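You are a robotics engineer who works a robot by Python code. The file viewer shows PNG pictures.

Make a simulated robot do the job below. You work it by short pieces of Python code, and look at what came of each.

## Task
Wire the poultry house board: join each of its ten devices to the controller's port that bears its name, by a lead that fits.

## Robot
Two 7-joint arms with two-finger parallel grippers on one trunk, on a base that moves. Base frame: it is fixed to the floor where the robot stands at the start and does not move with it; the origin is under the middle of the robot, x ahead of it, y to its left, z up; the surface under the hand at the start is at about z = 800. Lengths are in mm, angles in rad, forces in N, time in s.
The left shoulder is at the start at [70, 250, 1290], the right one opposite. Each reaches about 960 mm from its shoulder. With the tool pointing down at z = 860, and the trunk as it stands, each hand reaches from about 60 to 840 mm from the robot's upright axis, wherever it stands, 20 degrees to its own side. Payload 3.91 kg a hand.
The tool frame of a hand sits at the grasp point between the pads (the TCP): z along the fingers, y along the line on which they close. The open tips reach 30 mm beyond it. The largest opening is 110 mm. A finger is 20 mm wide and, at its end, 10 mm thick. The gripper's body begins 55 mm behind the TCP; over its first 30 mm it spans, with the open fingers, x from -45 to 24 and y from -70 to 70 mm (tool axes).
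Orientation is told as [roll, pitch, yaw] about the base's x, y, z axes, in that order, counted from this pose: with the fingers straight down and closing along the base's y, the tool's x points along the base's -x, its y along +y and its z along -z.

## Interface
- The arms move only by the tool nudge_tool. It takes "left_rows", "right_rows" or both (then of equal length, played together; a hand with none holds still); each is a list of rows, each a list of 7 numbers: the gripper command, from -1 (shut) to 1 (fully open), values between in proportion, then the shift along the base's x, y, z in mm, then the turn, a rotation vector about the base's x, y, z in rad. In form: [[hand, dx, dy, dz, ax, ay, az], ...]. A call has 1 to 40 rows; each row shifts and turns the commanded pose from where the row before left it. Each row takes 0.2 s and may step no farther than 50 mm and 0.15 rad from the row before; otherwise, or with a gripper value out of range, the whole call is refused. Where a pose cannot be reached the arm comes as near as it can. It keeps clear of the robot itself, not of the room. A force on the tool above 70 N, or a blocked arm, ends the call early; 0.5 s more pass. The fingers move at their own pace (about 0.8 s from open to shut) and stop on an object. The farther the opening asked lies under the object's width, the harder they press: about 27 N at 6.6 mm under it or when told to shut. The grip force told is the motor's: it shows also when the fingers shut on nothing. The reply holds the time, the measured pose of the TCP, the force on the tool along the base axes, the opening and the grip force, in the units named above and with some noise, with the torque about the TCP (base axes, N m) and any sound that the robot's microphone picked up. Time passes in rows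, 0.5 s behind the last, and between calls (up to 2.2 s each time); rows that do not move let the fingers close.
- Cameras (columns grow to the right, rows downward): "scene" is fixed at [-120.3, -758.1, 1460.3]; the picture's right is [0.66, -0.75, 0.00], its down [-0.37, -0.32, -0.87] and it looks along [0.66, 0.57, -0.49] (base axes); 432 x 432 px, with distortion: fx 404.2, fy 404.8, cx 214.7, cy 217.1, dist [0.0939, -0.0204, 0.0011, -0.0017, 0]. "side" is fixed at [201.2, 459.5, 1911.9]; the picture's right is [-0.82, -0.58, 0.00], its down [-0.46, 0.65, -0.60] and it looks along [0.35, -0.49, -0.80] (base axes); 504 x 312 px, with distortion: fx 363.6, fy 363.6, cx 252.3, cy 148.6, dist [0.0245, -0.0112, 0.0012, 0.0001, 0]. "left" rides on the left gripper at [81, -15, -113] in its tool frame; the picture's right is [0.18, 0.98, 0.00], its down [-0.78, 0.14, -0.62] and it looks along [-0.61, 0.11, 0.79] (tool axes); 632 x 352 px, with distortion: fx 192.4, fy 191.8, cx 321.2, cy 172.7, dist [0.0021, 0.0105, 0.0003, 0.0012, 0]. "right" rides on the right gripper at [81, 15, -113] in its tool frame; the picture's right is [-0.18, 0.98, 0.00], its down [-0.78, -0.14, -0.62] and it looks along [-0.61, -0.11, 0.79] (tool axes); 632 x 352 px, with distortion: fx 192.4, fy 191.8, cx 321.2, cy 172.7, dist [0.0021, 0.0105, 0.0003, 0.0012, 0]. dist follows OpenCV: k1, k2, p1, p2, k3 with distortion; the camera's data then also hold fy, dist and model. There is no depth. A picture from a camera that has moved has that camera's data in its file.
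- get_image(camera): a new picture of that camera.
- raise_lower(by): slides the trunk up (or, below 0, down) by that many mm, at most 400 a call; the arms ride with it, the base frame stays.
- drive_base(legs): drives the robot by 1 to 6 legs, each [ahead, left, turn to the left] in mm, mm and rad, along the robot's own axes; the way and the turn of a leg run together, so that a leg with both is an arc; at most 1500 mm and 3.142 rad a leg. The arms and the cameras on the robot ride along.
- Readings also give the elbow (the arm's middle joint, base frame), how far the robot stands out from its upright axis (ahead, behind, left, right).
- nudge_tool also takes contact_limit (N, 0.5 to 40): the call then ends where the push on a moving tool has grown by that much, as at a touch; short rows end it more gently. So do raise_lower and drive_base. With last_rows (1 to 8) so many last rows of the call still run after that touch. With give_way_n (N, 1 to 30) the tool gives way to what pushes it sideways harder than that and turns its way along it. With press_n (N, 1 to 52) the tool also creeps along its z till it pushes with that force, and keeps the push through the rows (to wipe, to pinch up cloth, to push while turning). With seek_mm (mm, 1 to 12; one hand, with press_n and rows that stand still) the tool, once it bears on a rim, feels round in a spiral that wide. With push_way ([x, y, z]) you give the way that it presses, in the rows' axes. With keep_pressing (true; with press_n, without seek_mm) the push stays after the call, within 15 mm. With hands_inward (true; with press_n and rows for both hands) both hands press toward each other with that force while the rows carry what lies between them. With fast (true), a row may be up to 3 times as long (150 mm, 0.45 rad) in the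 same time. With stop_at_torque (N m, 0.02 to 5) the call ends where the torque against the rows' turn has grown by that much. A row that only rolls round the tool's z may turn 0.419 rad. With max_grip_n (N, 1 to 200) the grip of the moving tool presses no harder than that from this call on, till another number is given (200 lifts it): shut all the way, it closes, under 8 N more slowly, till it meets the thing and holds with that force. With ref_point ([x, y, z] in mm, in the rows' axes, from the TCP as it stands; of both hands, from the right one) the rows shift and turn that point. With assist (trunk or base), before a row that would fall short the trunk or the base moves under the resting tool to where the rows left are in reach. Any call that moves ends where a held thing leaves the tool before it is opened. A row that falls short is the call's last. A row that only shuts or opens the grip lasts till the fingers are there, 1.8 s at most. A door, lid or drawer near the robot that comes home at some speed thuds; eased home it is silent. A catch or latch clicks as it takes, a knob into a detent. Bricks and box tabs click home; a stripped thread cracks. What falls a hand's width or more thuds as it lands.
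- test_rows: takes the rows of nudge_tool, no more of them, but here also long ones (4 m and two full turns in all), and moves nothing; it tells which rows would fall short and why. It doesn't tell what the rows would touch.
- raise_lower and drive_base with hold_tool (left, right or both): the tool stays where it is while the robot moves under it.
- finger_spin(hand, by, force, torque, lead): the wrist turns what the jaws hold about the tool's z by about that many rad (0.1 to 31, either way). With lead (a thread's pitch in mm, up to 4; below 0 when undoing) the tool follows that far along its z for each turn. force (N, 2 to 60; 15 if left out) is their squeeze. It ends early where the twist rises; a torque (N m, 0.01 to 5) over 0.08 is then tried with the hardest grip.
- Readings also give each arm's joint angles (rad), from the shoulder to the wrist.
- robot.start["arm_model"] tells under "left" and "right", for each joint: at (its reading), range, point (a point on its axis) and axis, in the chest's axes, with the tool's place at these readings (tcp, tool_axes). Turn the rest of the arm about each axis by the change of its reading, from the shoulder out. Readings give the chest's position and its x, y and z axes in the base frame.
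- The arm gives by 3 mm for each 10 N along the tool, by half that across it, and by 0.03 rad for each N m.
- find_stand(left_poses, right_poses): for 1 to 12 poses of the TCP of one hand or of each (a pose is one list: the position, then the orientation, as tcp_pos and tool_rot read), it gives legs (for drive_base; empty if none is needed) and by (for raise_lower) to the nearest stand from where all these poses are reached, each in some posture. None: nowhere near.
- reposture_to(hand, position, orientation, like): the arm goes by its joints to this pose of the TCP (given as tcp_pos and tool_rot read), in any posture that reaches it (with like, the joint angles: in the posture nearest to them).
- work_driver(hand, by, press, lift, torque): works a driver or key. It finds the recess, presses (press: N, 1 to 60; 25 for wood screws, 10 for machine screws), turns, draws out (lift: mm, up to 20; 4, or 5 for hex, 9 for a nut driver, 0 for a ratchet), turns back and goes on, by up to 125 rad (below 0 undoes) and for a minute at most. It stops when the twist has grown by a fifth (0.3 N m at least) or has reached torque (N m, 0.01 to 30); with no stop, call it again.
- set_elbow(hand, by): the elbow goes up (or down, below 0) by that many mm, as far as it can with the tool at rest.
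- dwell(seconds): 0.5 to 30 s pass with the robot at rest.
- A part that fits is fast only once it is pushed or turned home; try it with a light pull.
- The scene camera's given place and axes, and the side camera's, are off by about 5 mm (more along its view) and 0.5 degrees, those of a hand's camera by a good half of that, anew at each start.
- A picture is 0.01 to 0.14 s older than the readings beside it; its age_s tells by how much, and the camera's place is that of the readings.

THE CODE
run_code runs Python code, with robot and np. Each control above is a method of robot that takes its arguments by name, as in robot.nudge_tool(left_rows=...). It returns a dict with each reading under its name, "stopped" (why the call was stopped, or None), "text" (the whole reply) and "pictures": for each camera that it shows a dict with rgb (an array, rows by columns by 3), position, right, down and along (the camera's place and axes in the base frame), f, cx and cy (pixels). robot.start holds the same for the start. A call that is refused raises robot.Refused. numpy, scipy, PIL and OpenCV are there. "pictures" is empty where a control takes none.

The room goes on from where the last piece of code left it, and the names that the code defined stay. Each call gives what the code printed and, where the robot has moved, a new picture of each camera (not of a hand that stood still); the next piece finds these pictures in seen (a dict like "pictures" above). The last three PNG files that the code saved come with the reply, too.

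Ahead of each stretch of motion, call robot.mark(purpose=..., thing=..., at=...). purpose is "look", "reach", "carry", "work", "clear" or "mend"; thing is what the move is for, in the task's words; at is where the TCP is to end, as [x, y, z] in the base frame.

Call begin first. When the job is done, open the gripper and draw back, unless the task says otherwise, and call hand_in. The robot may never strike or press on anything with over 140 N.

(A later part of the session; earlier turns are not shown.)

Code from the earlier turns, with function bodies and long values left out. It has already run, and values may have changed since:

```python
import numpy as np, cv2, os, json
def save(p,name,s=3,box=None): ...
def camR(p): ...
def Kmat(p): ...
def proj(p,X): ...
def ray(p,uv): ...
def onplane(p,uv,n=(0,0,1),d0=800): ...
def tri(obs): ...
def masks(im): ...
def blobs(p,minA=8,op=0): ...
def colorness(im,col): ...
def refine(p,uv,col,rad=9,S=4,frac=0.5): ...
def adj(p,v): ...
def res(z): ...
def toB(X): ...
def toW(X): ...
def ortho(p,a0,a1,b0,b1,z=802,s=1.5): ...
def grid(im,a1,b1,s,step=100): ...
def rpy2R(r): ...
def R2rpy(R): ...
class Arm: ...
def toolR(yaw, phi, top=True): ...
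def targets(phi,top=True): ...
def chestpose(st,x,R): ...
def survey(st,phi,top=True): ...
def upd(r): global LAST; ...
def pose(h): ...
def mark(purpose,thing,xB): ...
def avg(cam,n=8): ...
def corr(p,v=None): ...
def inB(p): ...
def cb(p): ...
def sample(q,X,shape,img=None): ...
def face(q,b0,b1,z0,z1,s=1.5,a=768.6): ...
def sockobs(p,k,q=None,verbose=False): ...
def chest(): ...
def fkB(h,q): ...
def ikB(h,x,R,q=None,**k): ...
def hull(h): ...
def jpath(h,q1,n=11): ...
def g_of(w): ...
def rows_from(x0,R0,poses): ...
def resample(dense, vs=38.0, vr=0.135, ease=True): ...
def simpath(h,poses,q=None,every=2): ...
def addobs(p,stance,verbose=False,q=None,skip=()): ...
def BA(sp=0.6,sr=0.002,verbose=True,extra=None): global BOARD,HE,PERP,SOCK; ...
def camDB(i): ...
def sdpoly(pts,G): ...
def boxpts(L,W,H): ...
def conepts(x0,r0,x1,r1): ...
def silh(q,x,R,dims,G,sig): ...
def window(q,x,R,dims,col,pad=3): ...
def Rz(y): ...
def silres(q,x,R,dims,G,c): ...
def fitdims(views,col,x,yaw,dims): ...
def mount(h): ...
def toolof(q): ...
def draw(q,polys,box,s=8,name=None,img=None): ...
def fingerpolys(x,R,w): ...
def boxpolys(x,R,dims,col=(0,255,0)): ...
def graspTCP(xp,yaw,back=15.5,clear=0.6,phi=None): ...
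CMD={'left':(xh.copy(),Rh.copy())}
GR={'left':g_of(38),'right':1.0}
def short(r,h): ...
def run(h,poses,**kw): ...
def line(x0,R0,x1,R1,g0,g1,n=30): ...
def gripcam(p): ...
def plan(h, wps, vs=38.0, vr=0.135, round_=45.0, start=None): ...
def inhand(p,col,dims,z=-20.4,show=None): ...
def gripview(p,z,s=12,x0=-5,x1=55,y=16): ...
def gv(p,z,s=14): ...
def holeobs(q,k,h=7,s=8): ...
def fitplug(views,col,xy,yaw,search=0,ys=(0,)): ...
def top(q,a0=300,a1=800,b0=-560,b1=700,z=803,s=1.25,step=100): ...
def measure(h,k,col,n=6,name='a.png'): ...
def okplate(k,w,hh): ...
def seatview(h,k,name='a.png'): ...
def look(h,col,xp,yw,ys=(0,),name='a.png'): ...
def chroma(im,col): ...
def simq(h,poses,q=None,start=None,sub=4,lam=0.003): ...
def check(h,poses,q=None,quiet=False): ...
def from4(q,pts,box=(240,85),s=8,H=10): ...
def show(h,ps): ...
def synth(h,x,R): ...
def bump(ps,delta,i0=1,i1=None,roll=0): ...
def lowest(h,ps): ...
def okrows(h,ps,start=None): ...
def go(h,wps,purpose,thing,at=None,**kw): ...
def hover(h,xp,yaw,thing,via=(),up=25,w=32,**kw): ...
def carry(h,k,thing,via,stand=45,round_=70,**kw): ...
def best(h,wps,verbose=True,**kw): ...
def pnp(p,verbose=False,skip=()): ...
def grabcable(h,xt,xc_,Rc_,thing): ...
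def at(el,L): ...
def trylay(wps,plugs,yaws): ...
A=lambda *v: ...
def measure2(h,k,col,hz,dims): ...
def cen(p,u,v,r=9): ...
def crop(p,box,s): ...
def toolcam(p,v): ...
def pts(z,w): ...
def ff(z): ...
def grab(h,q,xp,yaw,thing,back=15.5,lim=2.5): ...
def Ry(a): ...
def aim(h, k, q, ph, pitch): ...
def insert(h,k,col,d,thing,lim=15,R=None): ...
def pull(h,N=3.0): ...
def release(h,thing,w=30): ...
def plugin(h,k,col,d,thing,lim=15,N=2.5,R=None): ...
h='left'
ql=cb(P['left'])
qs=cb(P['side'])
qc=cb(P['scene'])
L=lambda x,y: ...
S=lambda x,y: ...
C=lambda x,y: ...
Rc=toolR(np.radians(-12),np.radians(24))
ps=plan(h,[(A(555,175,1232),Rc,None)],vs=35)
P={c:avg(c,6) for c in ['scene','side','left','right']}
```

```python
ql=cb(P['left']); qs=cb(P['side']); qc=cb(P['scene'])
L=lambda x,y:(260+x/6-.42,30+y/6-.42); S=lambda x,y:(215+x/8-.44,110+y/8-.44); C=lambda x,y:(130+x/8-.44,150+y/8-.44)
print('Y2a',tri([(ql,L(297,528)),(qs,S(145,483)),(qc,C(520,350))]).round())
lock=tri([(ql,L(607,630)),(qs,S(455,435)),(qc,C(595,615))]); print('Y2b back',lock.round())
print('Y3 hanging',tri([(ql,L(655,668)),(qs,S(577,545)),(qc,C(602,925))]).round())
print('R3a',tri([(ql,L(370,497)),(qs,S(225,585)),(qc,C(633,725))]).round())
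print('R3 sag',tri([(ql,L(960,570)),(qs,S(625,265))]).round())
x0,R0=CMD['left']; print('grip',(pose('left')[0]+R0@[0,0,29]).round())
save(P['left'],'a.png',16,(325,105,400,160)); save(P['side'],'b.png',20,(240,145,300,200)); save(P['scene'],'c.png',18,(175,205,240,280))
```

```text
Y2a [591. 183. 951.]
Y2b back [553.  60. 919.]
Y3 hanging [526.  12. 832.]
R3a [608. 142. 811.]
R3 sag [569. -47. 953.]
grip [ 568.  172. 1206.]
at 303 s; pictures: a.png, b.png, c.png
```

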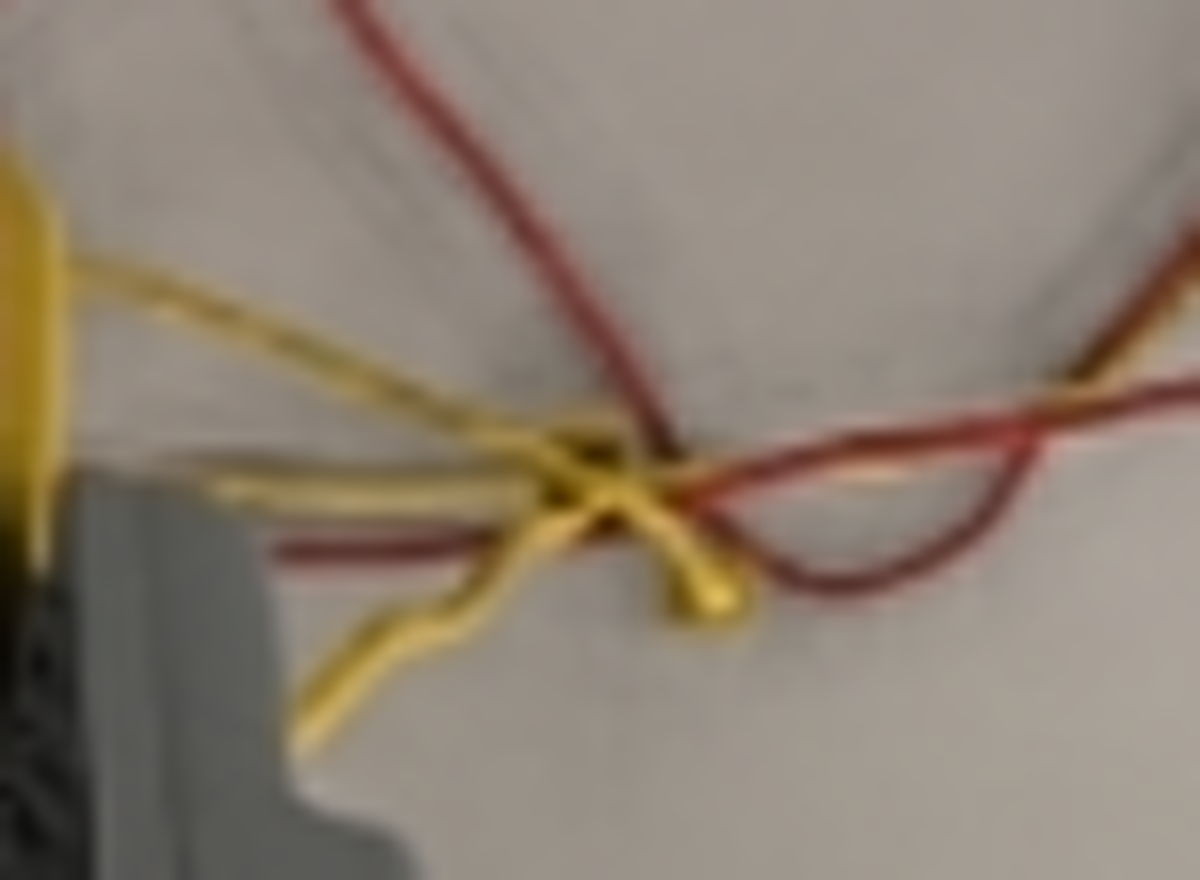

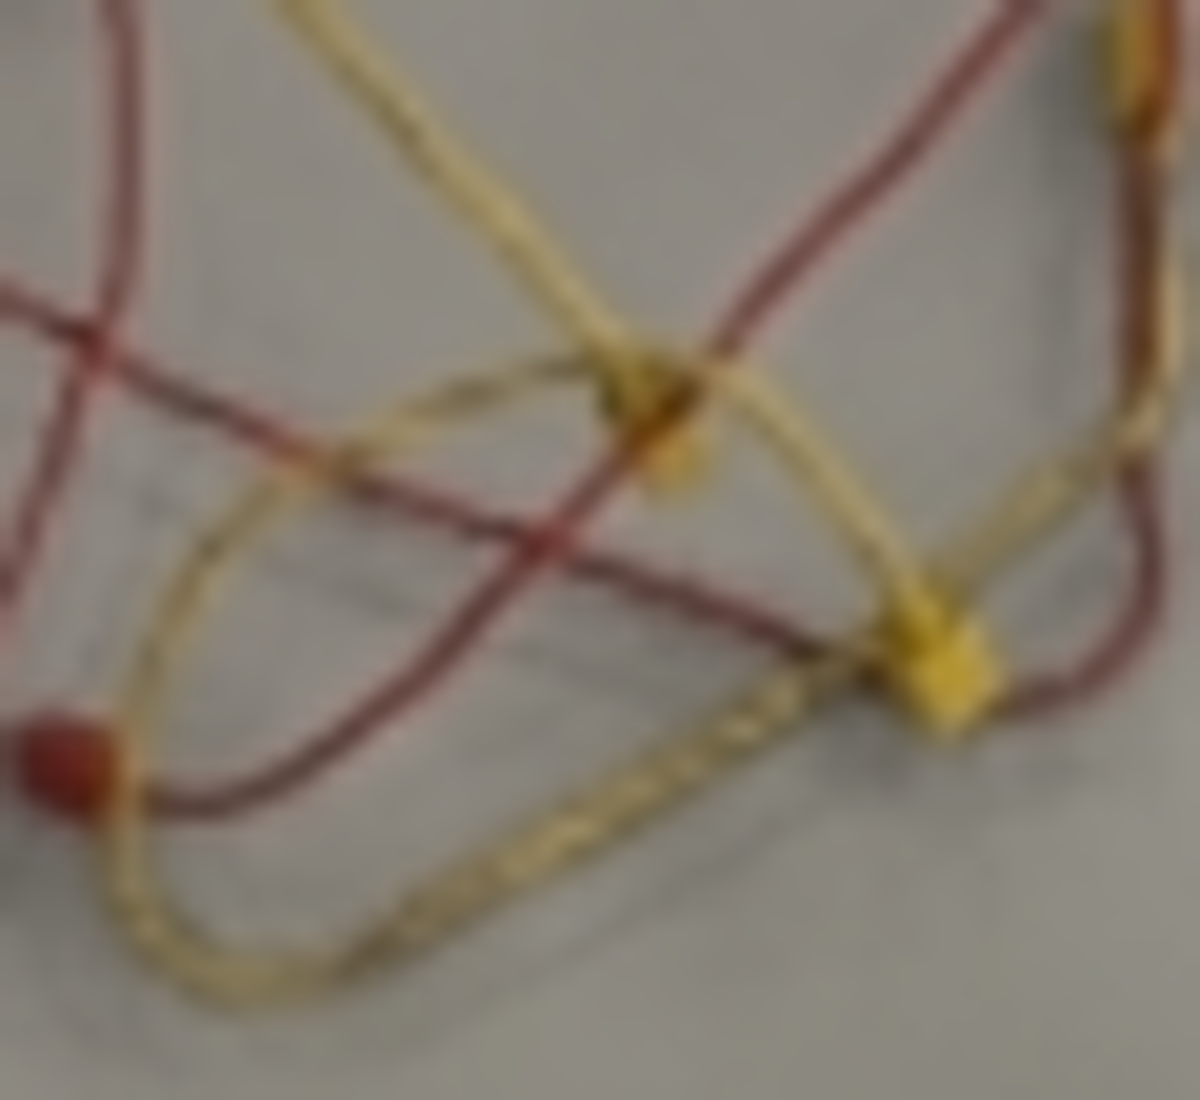

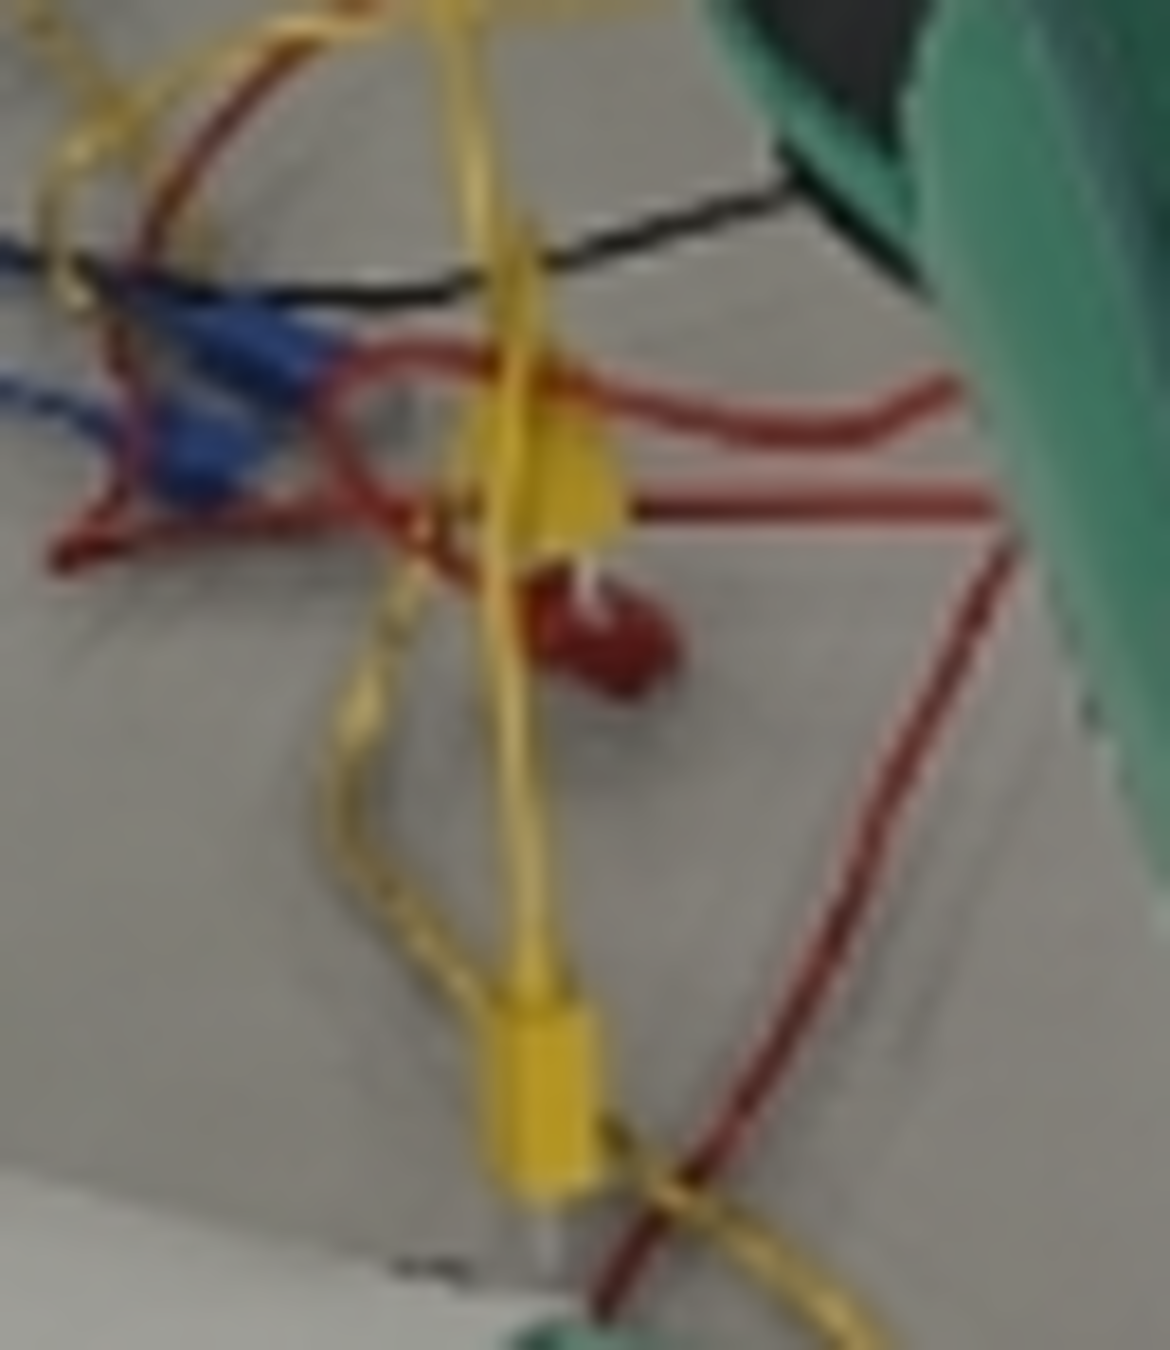

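```python
h='right'; Rf=toolR(np.radians(25),np.radians(78)); cab=A(553,76,960)
xf=cab-Rf@[0,0,6]; xpre=xf-Rf@[0,0,45]+[0,0,0]; print(xf,xpre)
r=go(h,[(A(490,-120,1030),None,None),(xpre,Rf,g_of(32))],'reach','TEMP lead',xf,round_=90)
p=avg(h,6); q=pnp(p,True); print(toolof(q)[0])
P={c:avg(c,6) for c in ['scene','side','left']}
save(p,'a.png',4,(170,0,470,240)); save(P['left'],'b.png',6,(260,30,470,200))
```

```text
[547.681  73.52  961.247] [507.788  54.917 970.603]
pitch -4.5 cost 2.42
rows 12 min margin 0.08 max err 0.0 max dq 0.10 elbow z min 1124 end q [ 1.39  0.21 -1.98  2.09 -0.2  -1.48 -1.29] elbow [ 460. -355. 1124.] | every row is in reach
t 307.1 stop None | tcp [508.2  55.3 970.1] F [ 0.   0.  -0.3] w 31.4 gf 0.0 q [ 1.38  0.21 -1.98  2.09 -0.22 -1.48 -1.31] elb [ 456. -354. 1120.]
pnp ['cTEM', 'cAMM', 'cMOD', 'cFAN', 'cSIR'] [] [-0.026  0.226  1.196  0.002  0.001 -0.   ] max px 0.14 cam-reading [-0.1  0.1 -1.5]
[508.098  55.373 968.634]
at 307 s; pictures: scene, right, side, a.png, b.png
```

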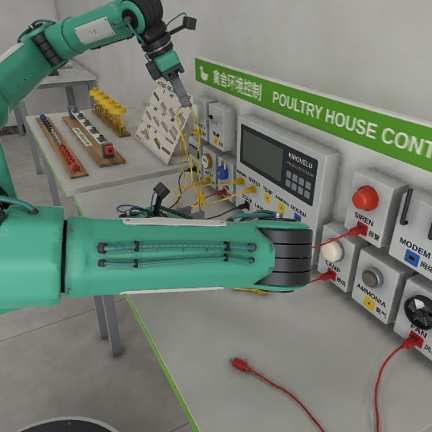

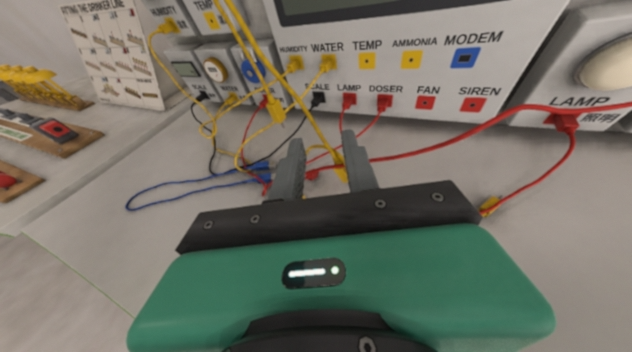

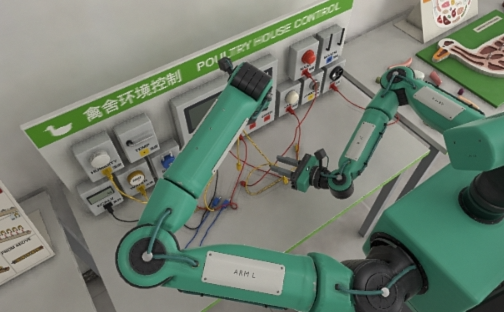

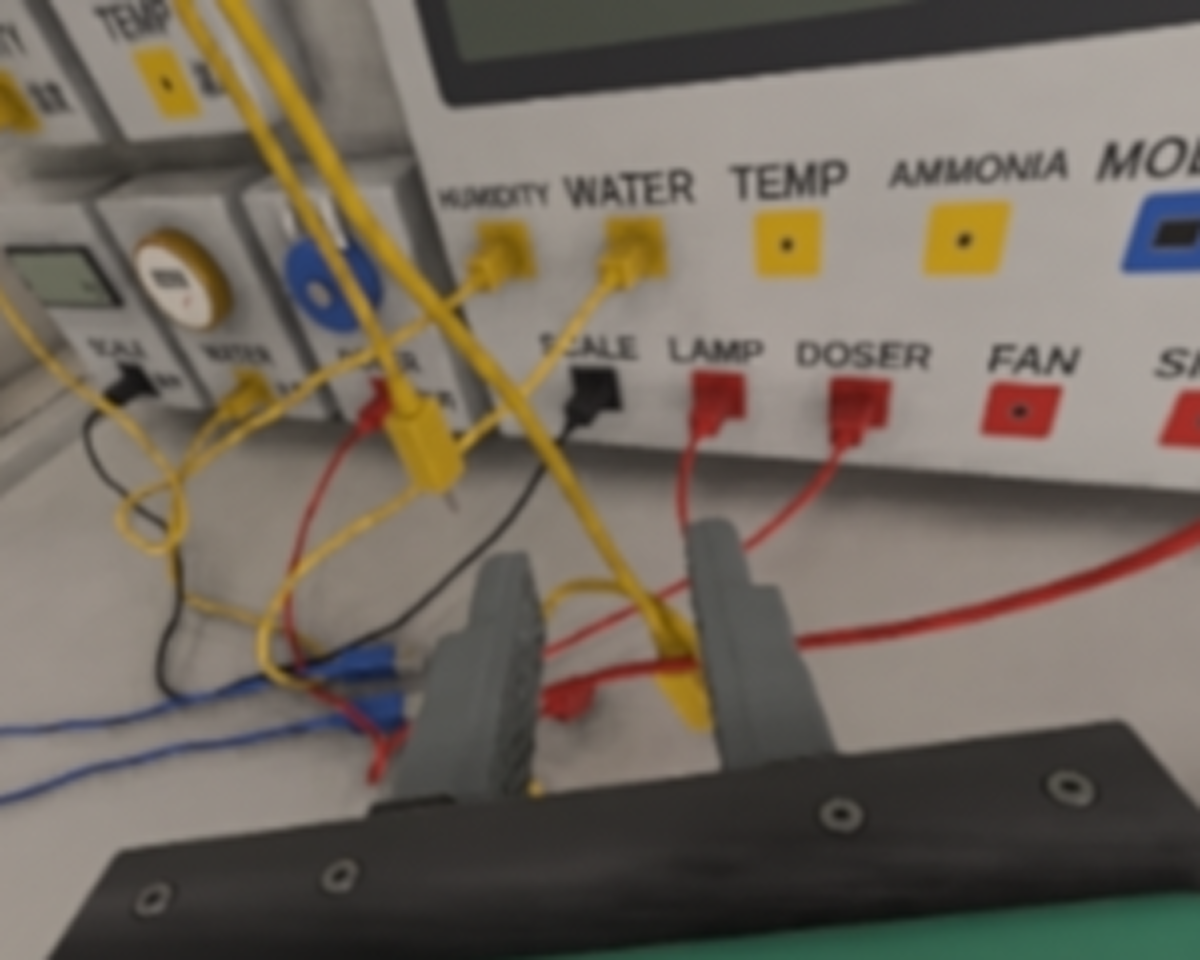

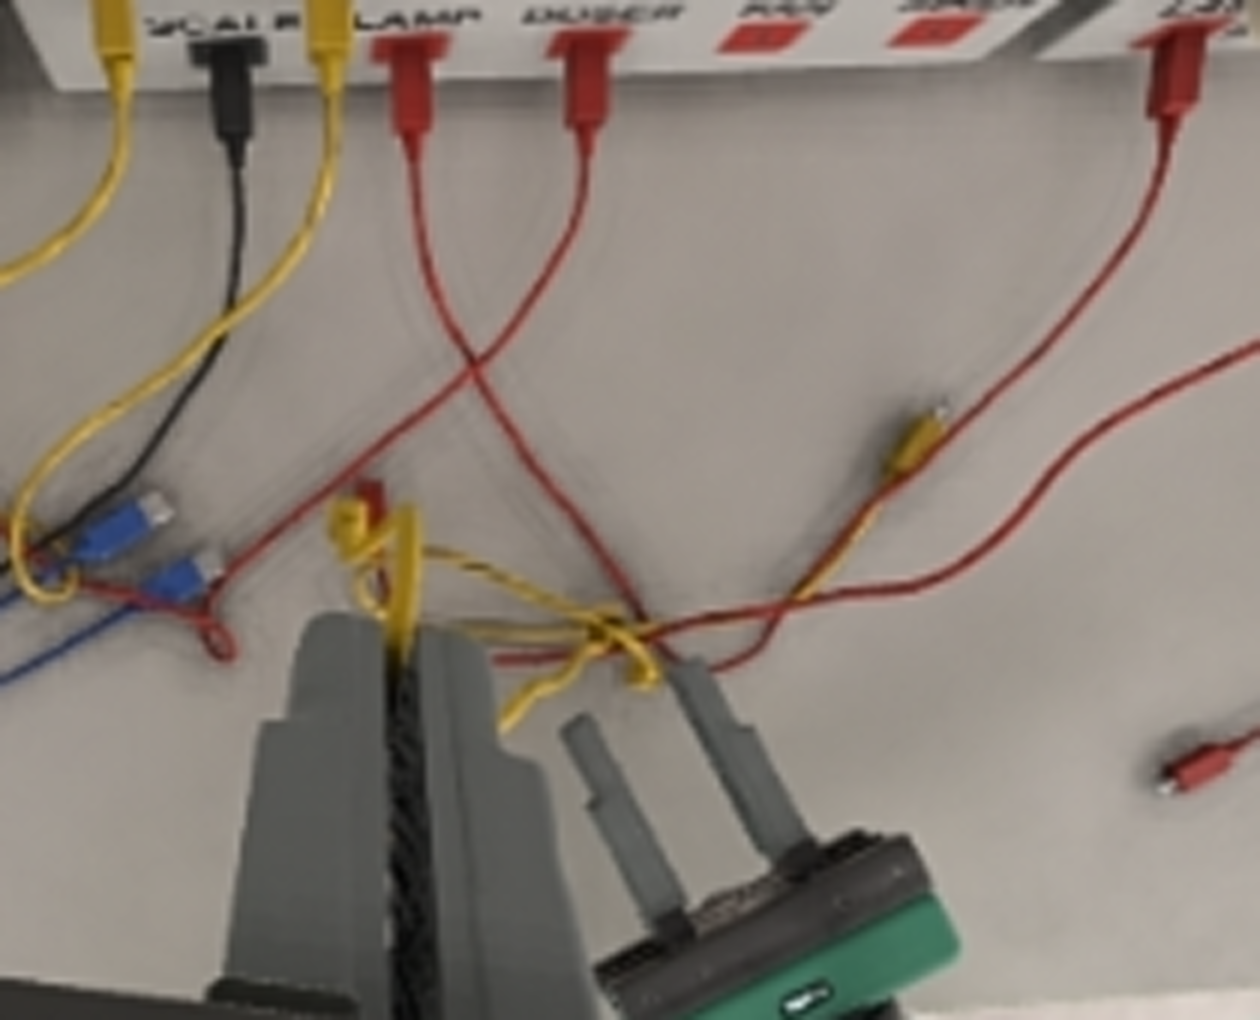

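```python
ql=cb(P['left'])
lk=tri([(q,(339.3,164.6)),(ql,L(600,640)),(qs,S(455,435))]); print(lk.round())
for uv in ((324.6,143.3),(298,101),(270,70)): print(onplane(q,np.array(uv),(1,0,0),lk[0]).round())
```

```text
[550.  63. 923.]
[[550.  75. 948.]]
[[550.  91. 992.]]
[[ 550.  109. 1017.]]
at 307 s; pictures: none, as the robot has not moved
```

```python
xt=toolof(q)[0]; xf=A(550,74,950)-Rf@[0,0,6]; x0=CMD['right'][0]; d=xf-xt
ps=plan('right',[(x0+d*[.8,.85,.4],Rf,None),(x0+d,Rf,None)],vs=18)
mark('reach','TEMP lead',xf); r=run('right',ps)
p=avg('right',4); save(p,'a.png',4,(170,0,470,240))
h='left'; x0,R0=CMD[h]
ps=plan(h,[(x0+[0,22,72],R0,None)],vs=12)
if check(h,ps):
    mark('work','TEMP lead',ps[-1][0]); r=run(h,ps,contact_limit=5)
P={c:avg(c,6) for c in ['right','side','left']}
save(P['right'],'b.png',4,(170,0,470,240)); save(P['left'],'c.png',6,(260,30,470,200))
```

```text
t 308.1 stop None | tcp [543.3  70.5 951.6] F [-0.3 -0.5  0.1] w 31.4 gf 0.1 q [ 1.36  0.19 -1.97  1.96 -0.22 -1.38 -1.29] elb [ 456. -347. 1112.]
rows 8 min margin 0.33 max err 0.0 max dq 0.02 elbow z min 1311 end q [ 2.08  0.89 -1.44  1.88 -1.41  1.68  0.82] elbow [ 312.  510. 1333.] | every row is in reach
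t 310.9 stop stopped in row 6 (left hand): the force on the tool changed by as much as was asked; the commanded pose now lies on the row's line, as far along as the tool got | tcp [ 555.5  189.2 1272.9] F [ 0.1 -0.4 -0.9] w 2.9 gf 26.6 q [ 2.03  0.9  -1.45  1.94 -1.45  1.63  0.86] elb [ 311.  512. 1321.]
   >> stopped in row 6 (left hand): the force on the tool changed by as much as was asked; the commanded pose now lies on the row's line, as far along as the tool got
at 311 s; pictures: scene, right, left, side, a.png, b.png, c.png
```

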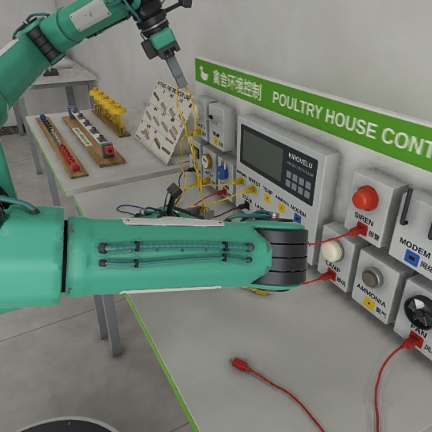

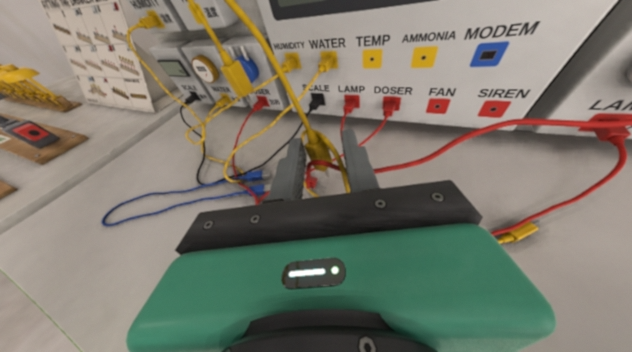

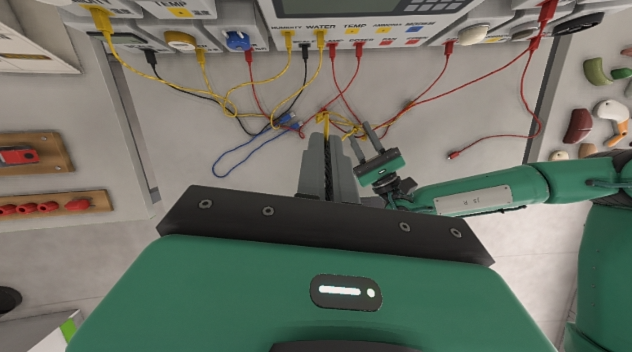

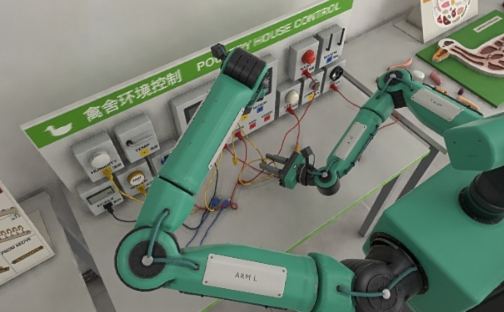

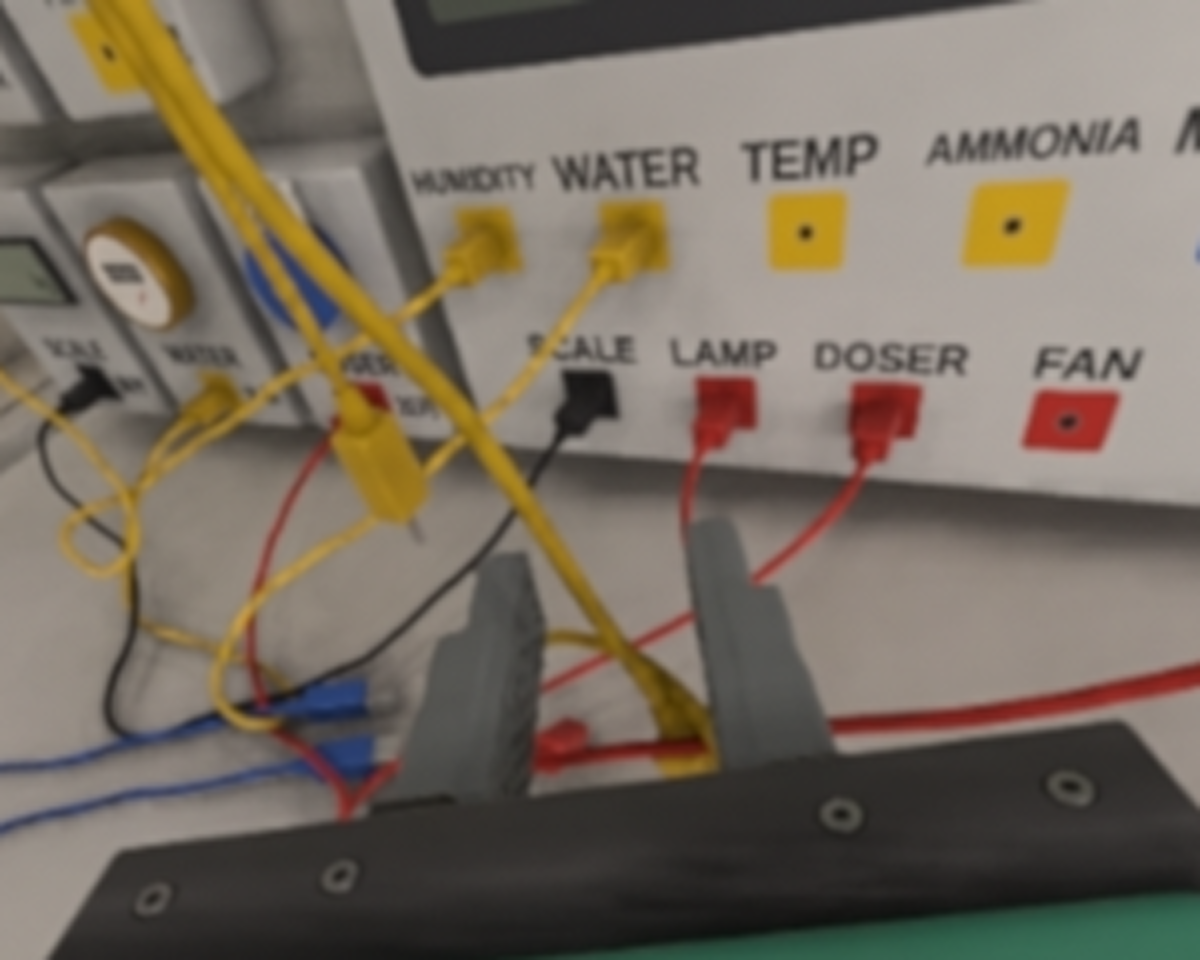

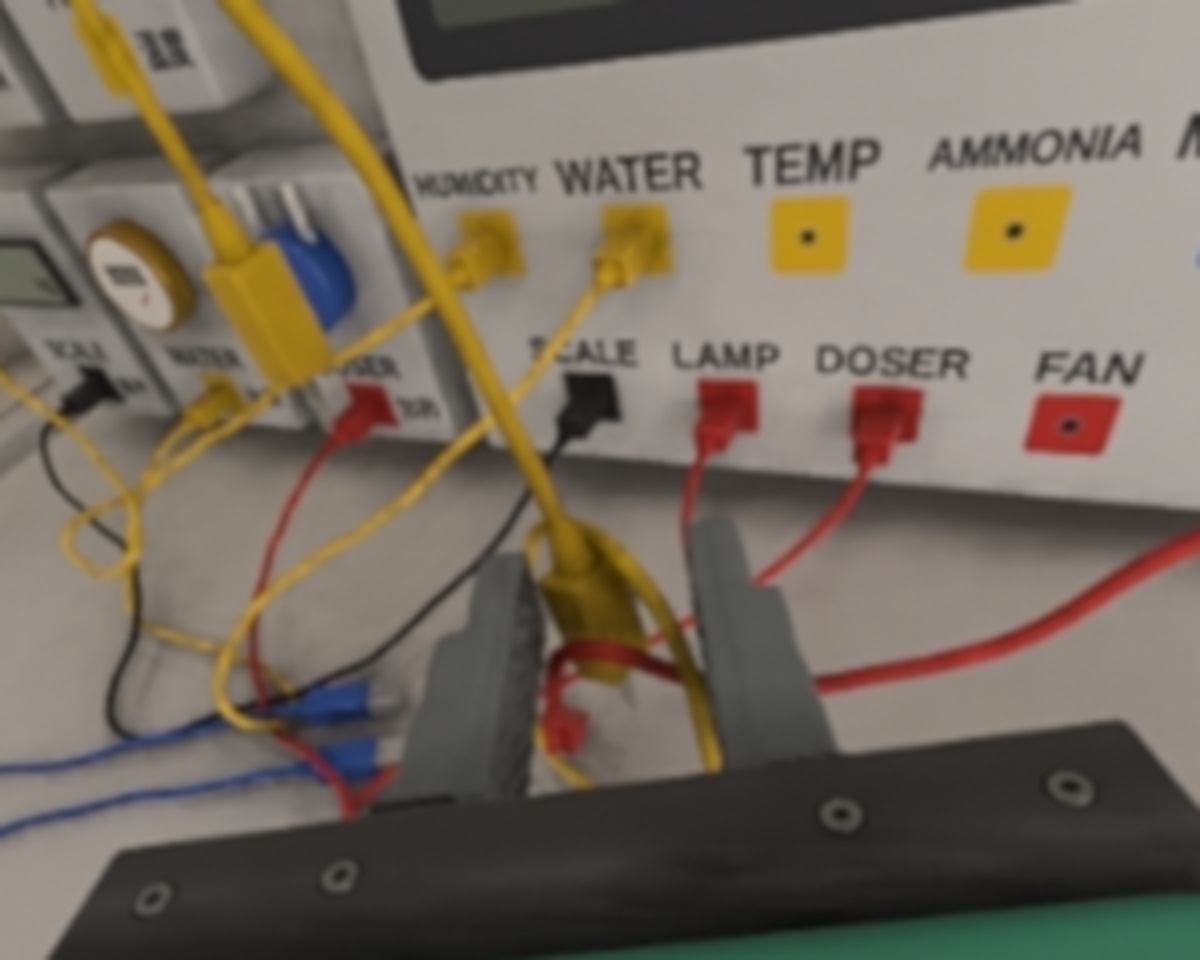

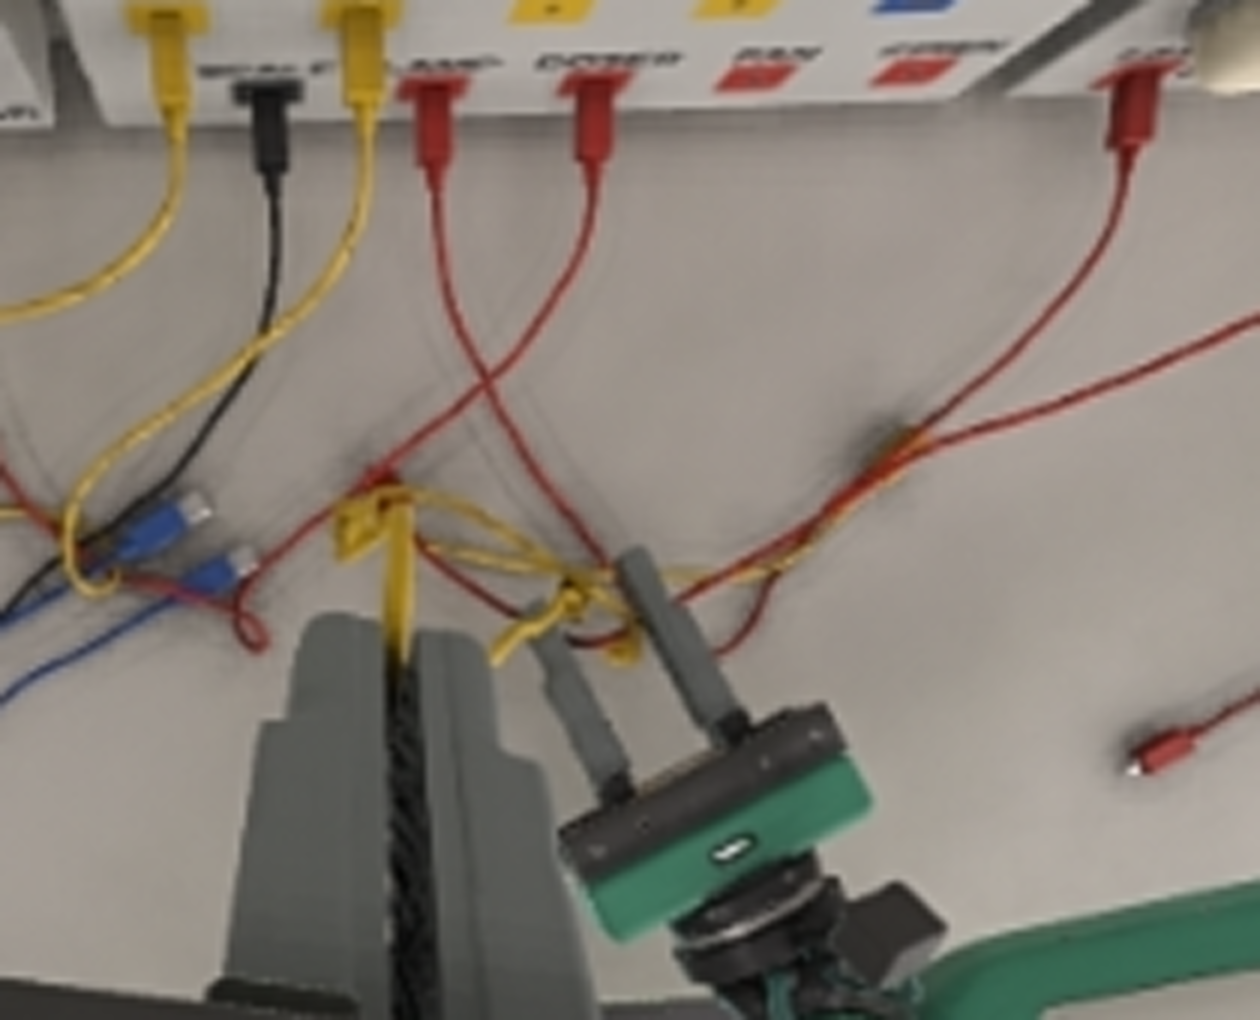

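```python
CMD[h]=(pose(h)[0],R0); x0=CMD[h][0]
ps=plan(h,[(x0+[-45,5,45],R0,None),(x0+[-110,20,45],R0,None)],vs=22)
if check(h,ps):
    mark('work','TEMP lead',ps[-1][0]); r=run(h,ps,contact_limit=4)
P={c:avg(c,6) for c in ['right','side','left']}
save(P['right'],'b.png',4,(170,0,470,240)); save(P['left'],'c.png',6,(260,0,470,170)); save(P['side'],'a.png',8,(200,110,355,235))
```

```text
rows 7 min margin 0.24 max err 0.0 max dq 0.05 elbow z min 1323 end q [ 2.17  1.02 -1.35  2.12 -1.25  1.76  0.97] elbow [ 264.  542. 1332.] | every row is in reach
t 317.1 stop None | tcp [ 444.1  208.6 1317.5] F [-0.3 -0.3  0.2] w 2.9 gf 27.0 q [ 2.17  1.02 -1.35  2.12 -1.24  1.76  0.97] elb [ 258.  540. 1330.]
at 318 s; pictures: scene, left, side, b.png, c.png, a.png
```

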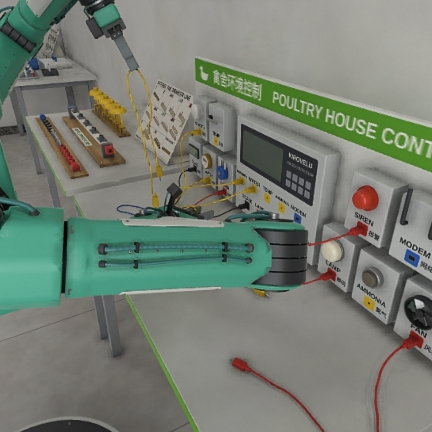

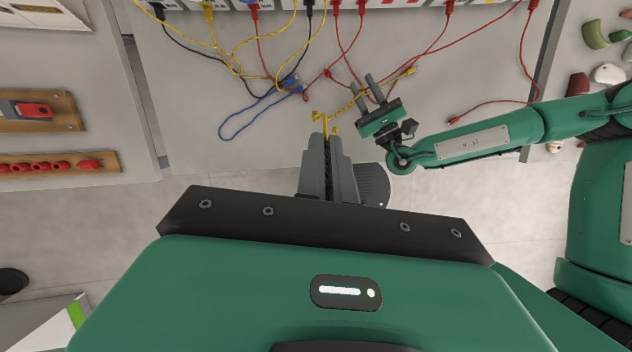

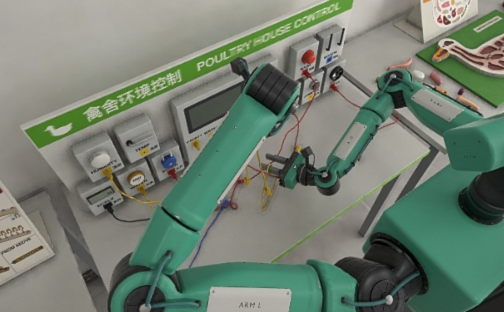

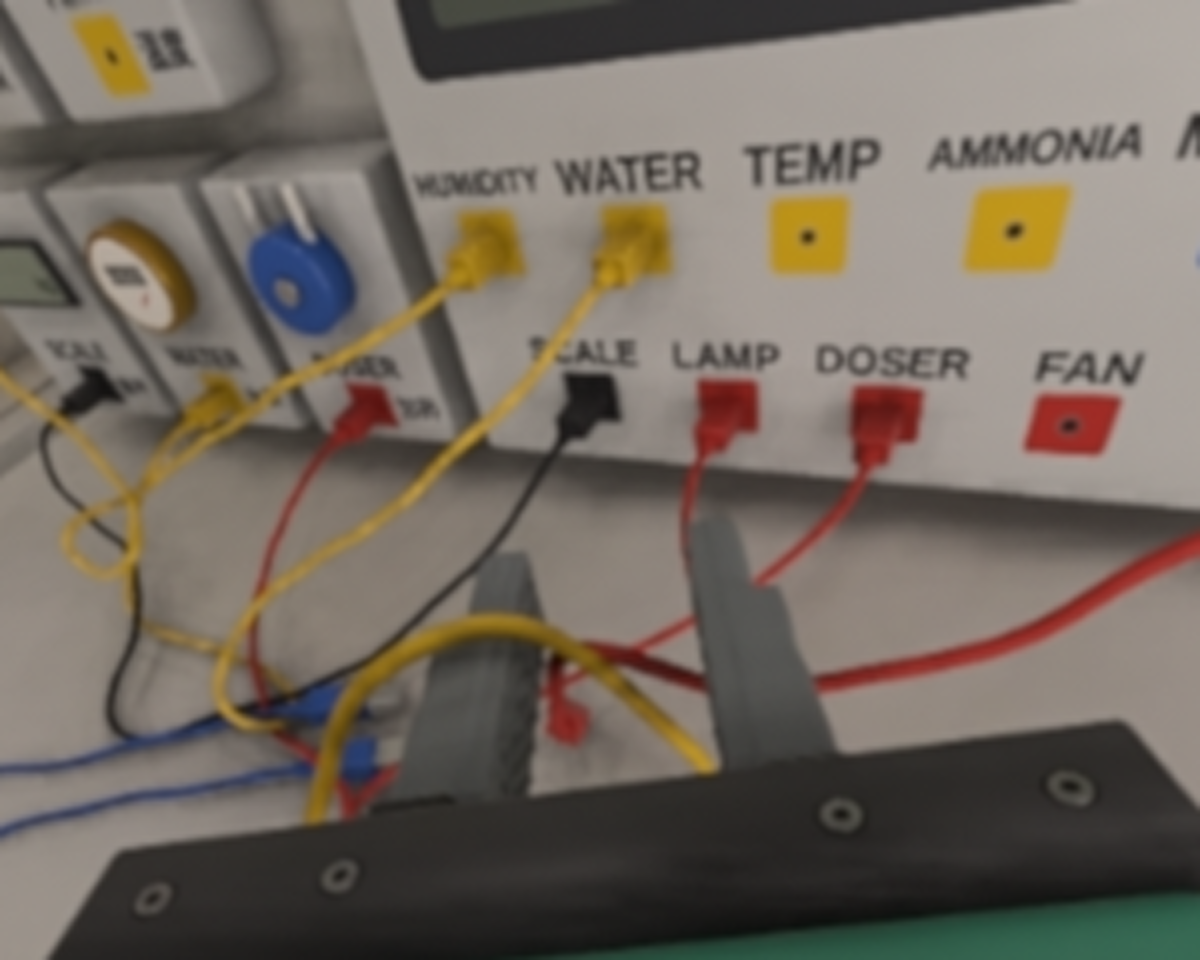

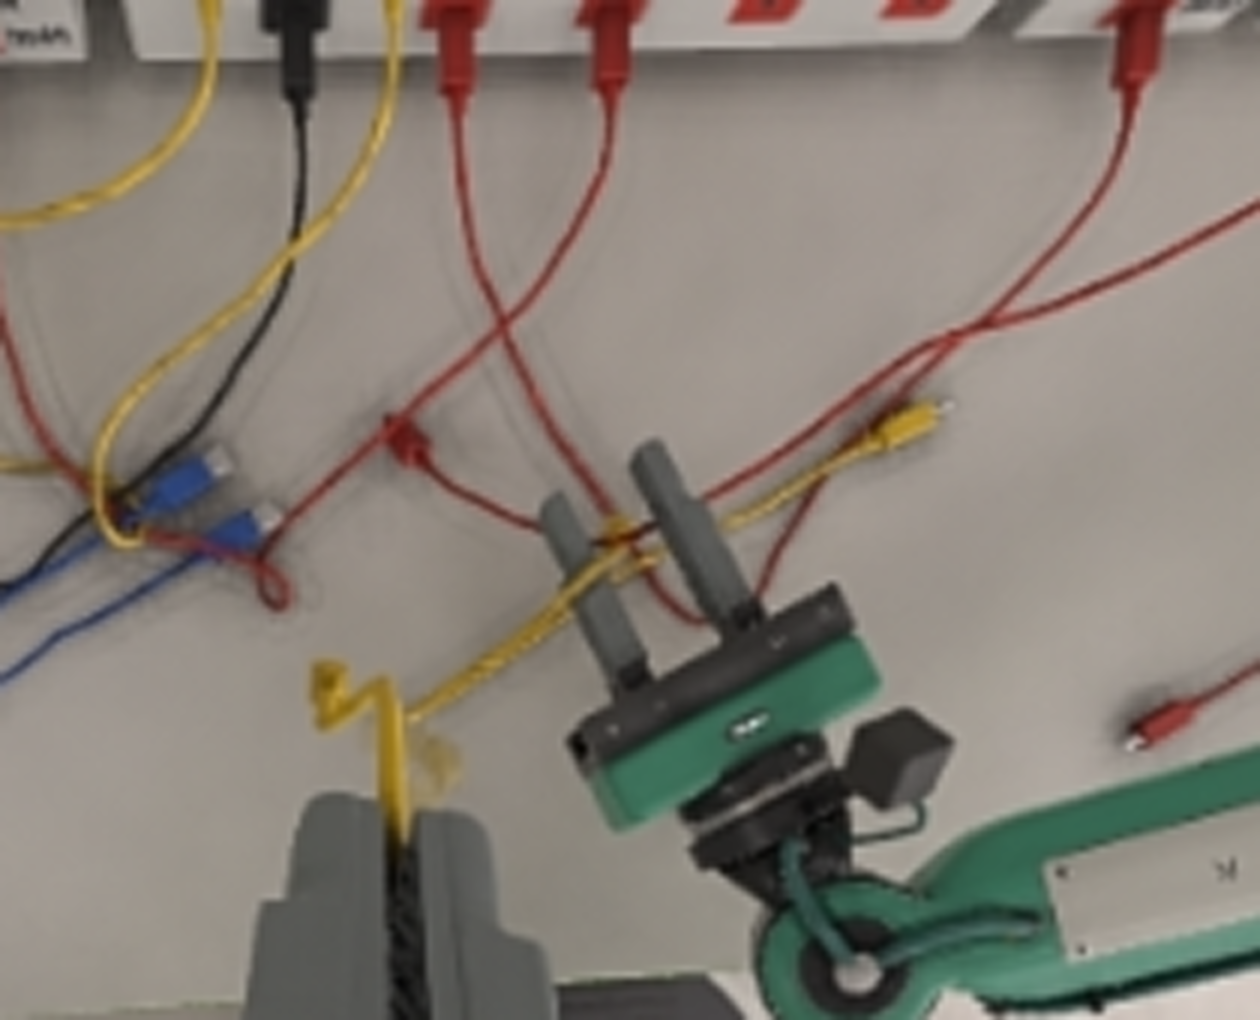

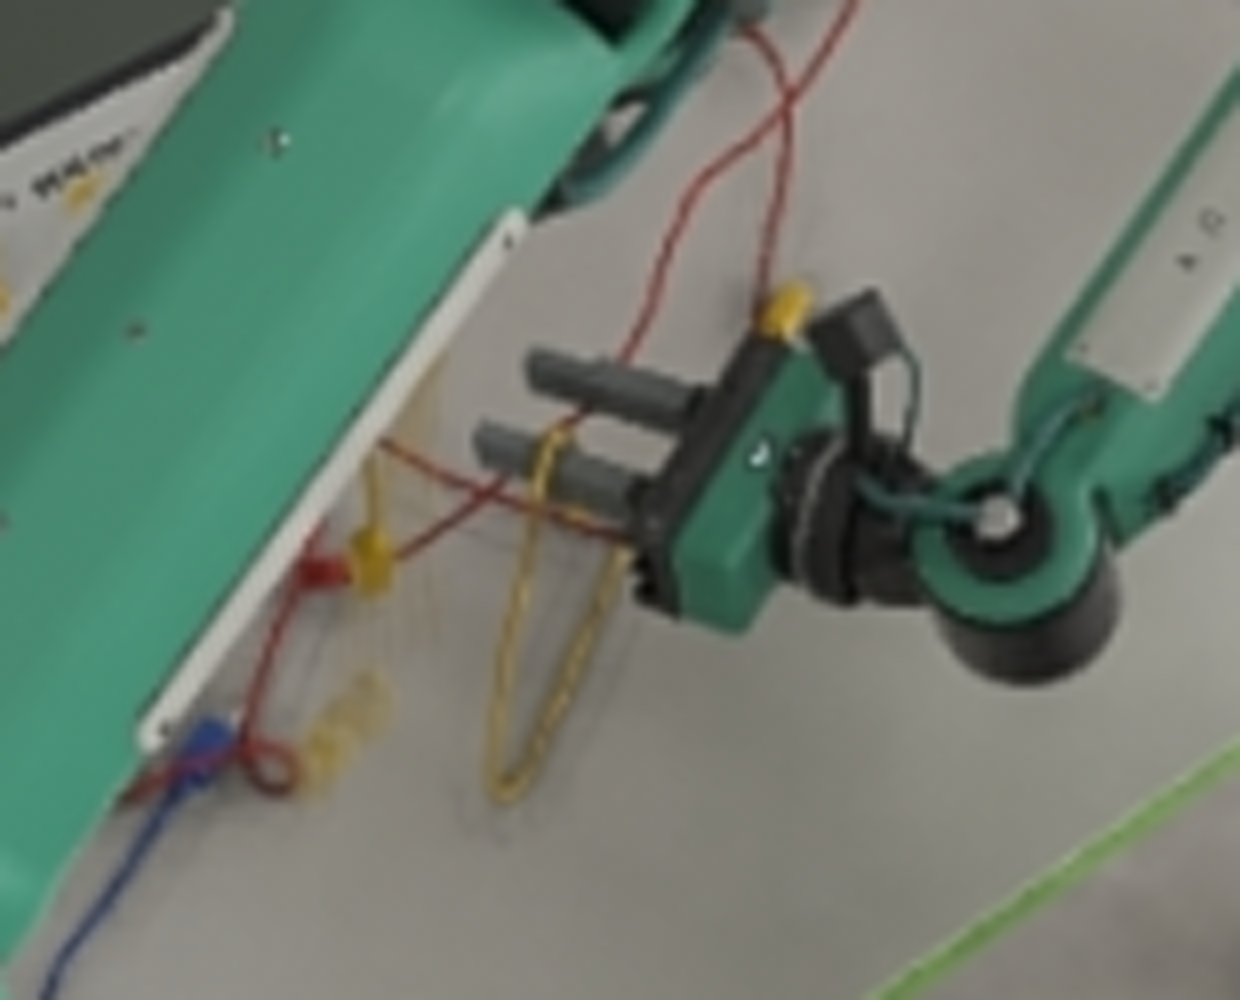

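```python
h='right'; x0,R0=CMD[h]
mark('reach','AMMONIA lead',x0+[0,0,30])
r=run(h,[(x0+[0,0,15],R0,GR[h]),(x0+[0,0,30],R0,GR[h]),(x0+[0,0,30],R0,GR[h])])
P={c:avg(c,4) for c in ['right','side','left']}
save(P['right'],'b.png',4,(170,0,470,240)); save(P['left'],'c.png',6,(260,0,470,170))
```

```text
t 318.9 stop None | tcp [545.4  72.4 984. ] F [ 0.3 -0.4 -0.5] w 31.4 gf 0.8 q [ 1.41  0.2  -1.92  2.   -0.15 -1.38 -1.33] elb [ 459. -351. 1130.]
at 320 s; pictures: scene, right, side, b.png, c.png
```

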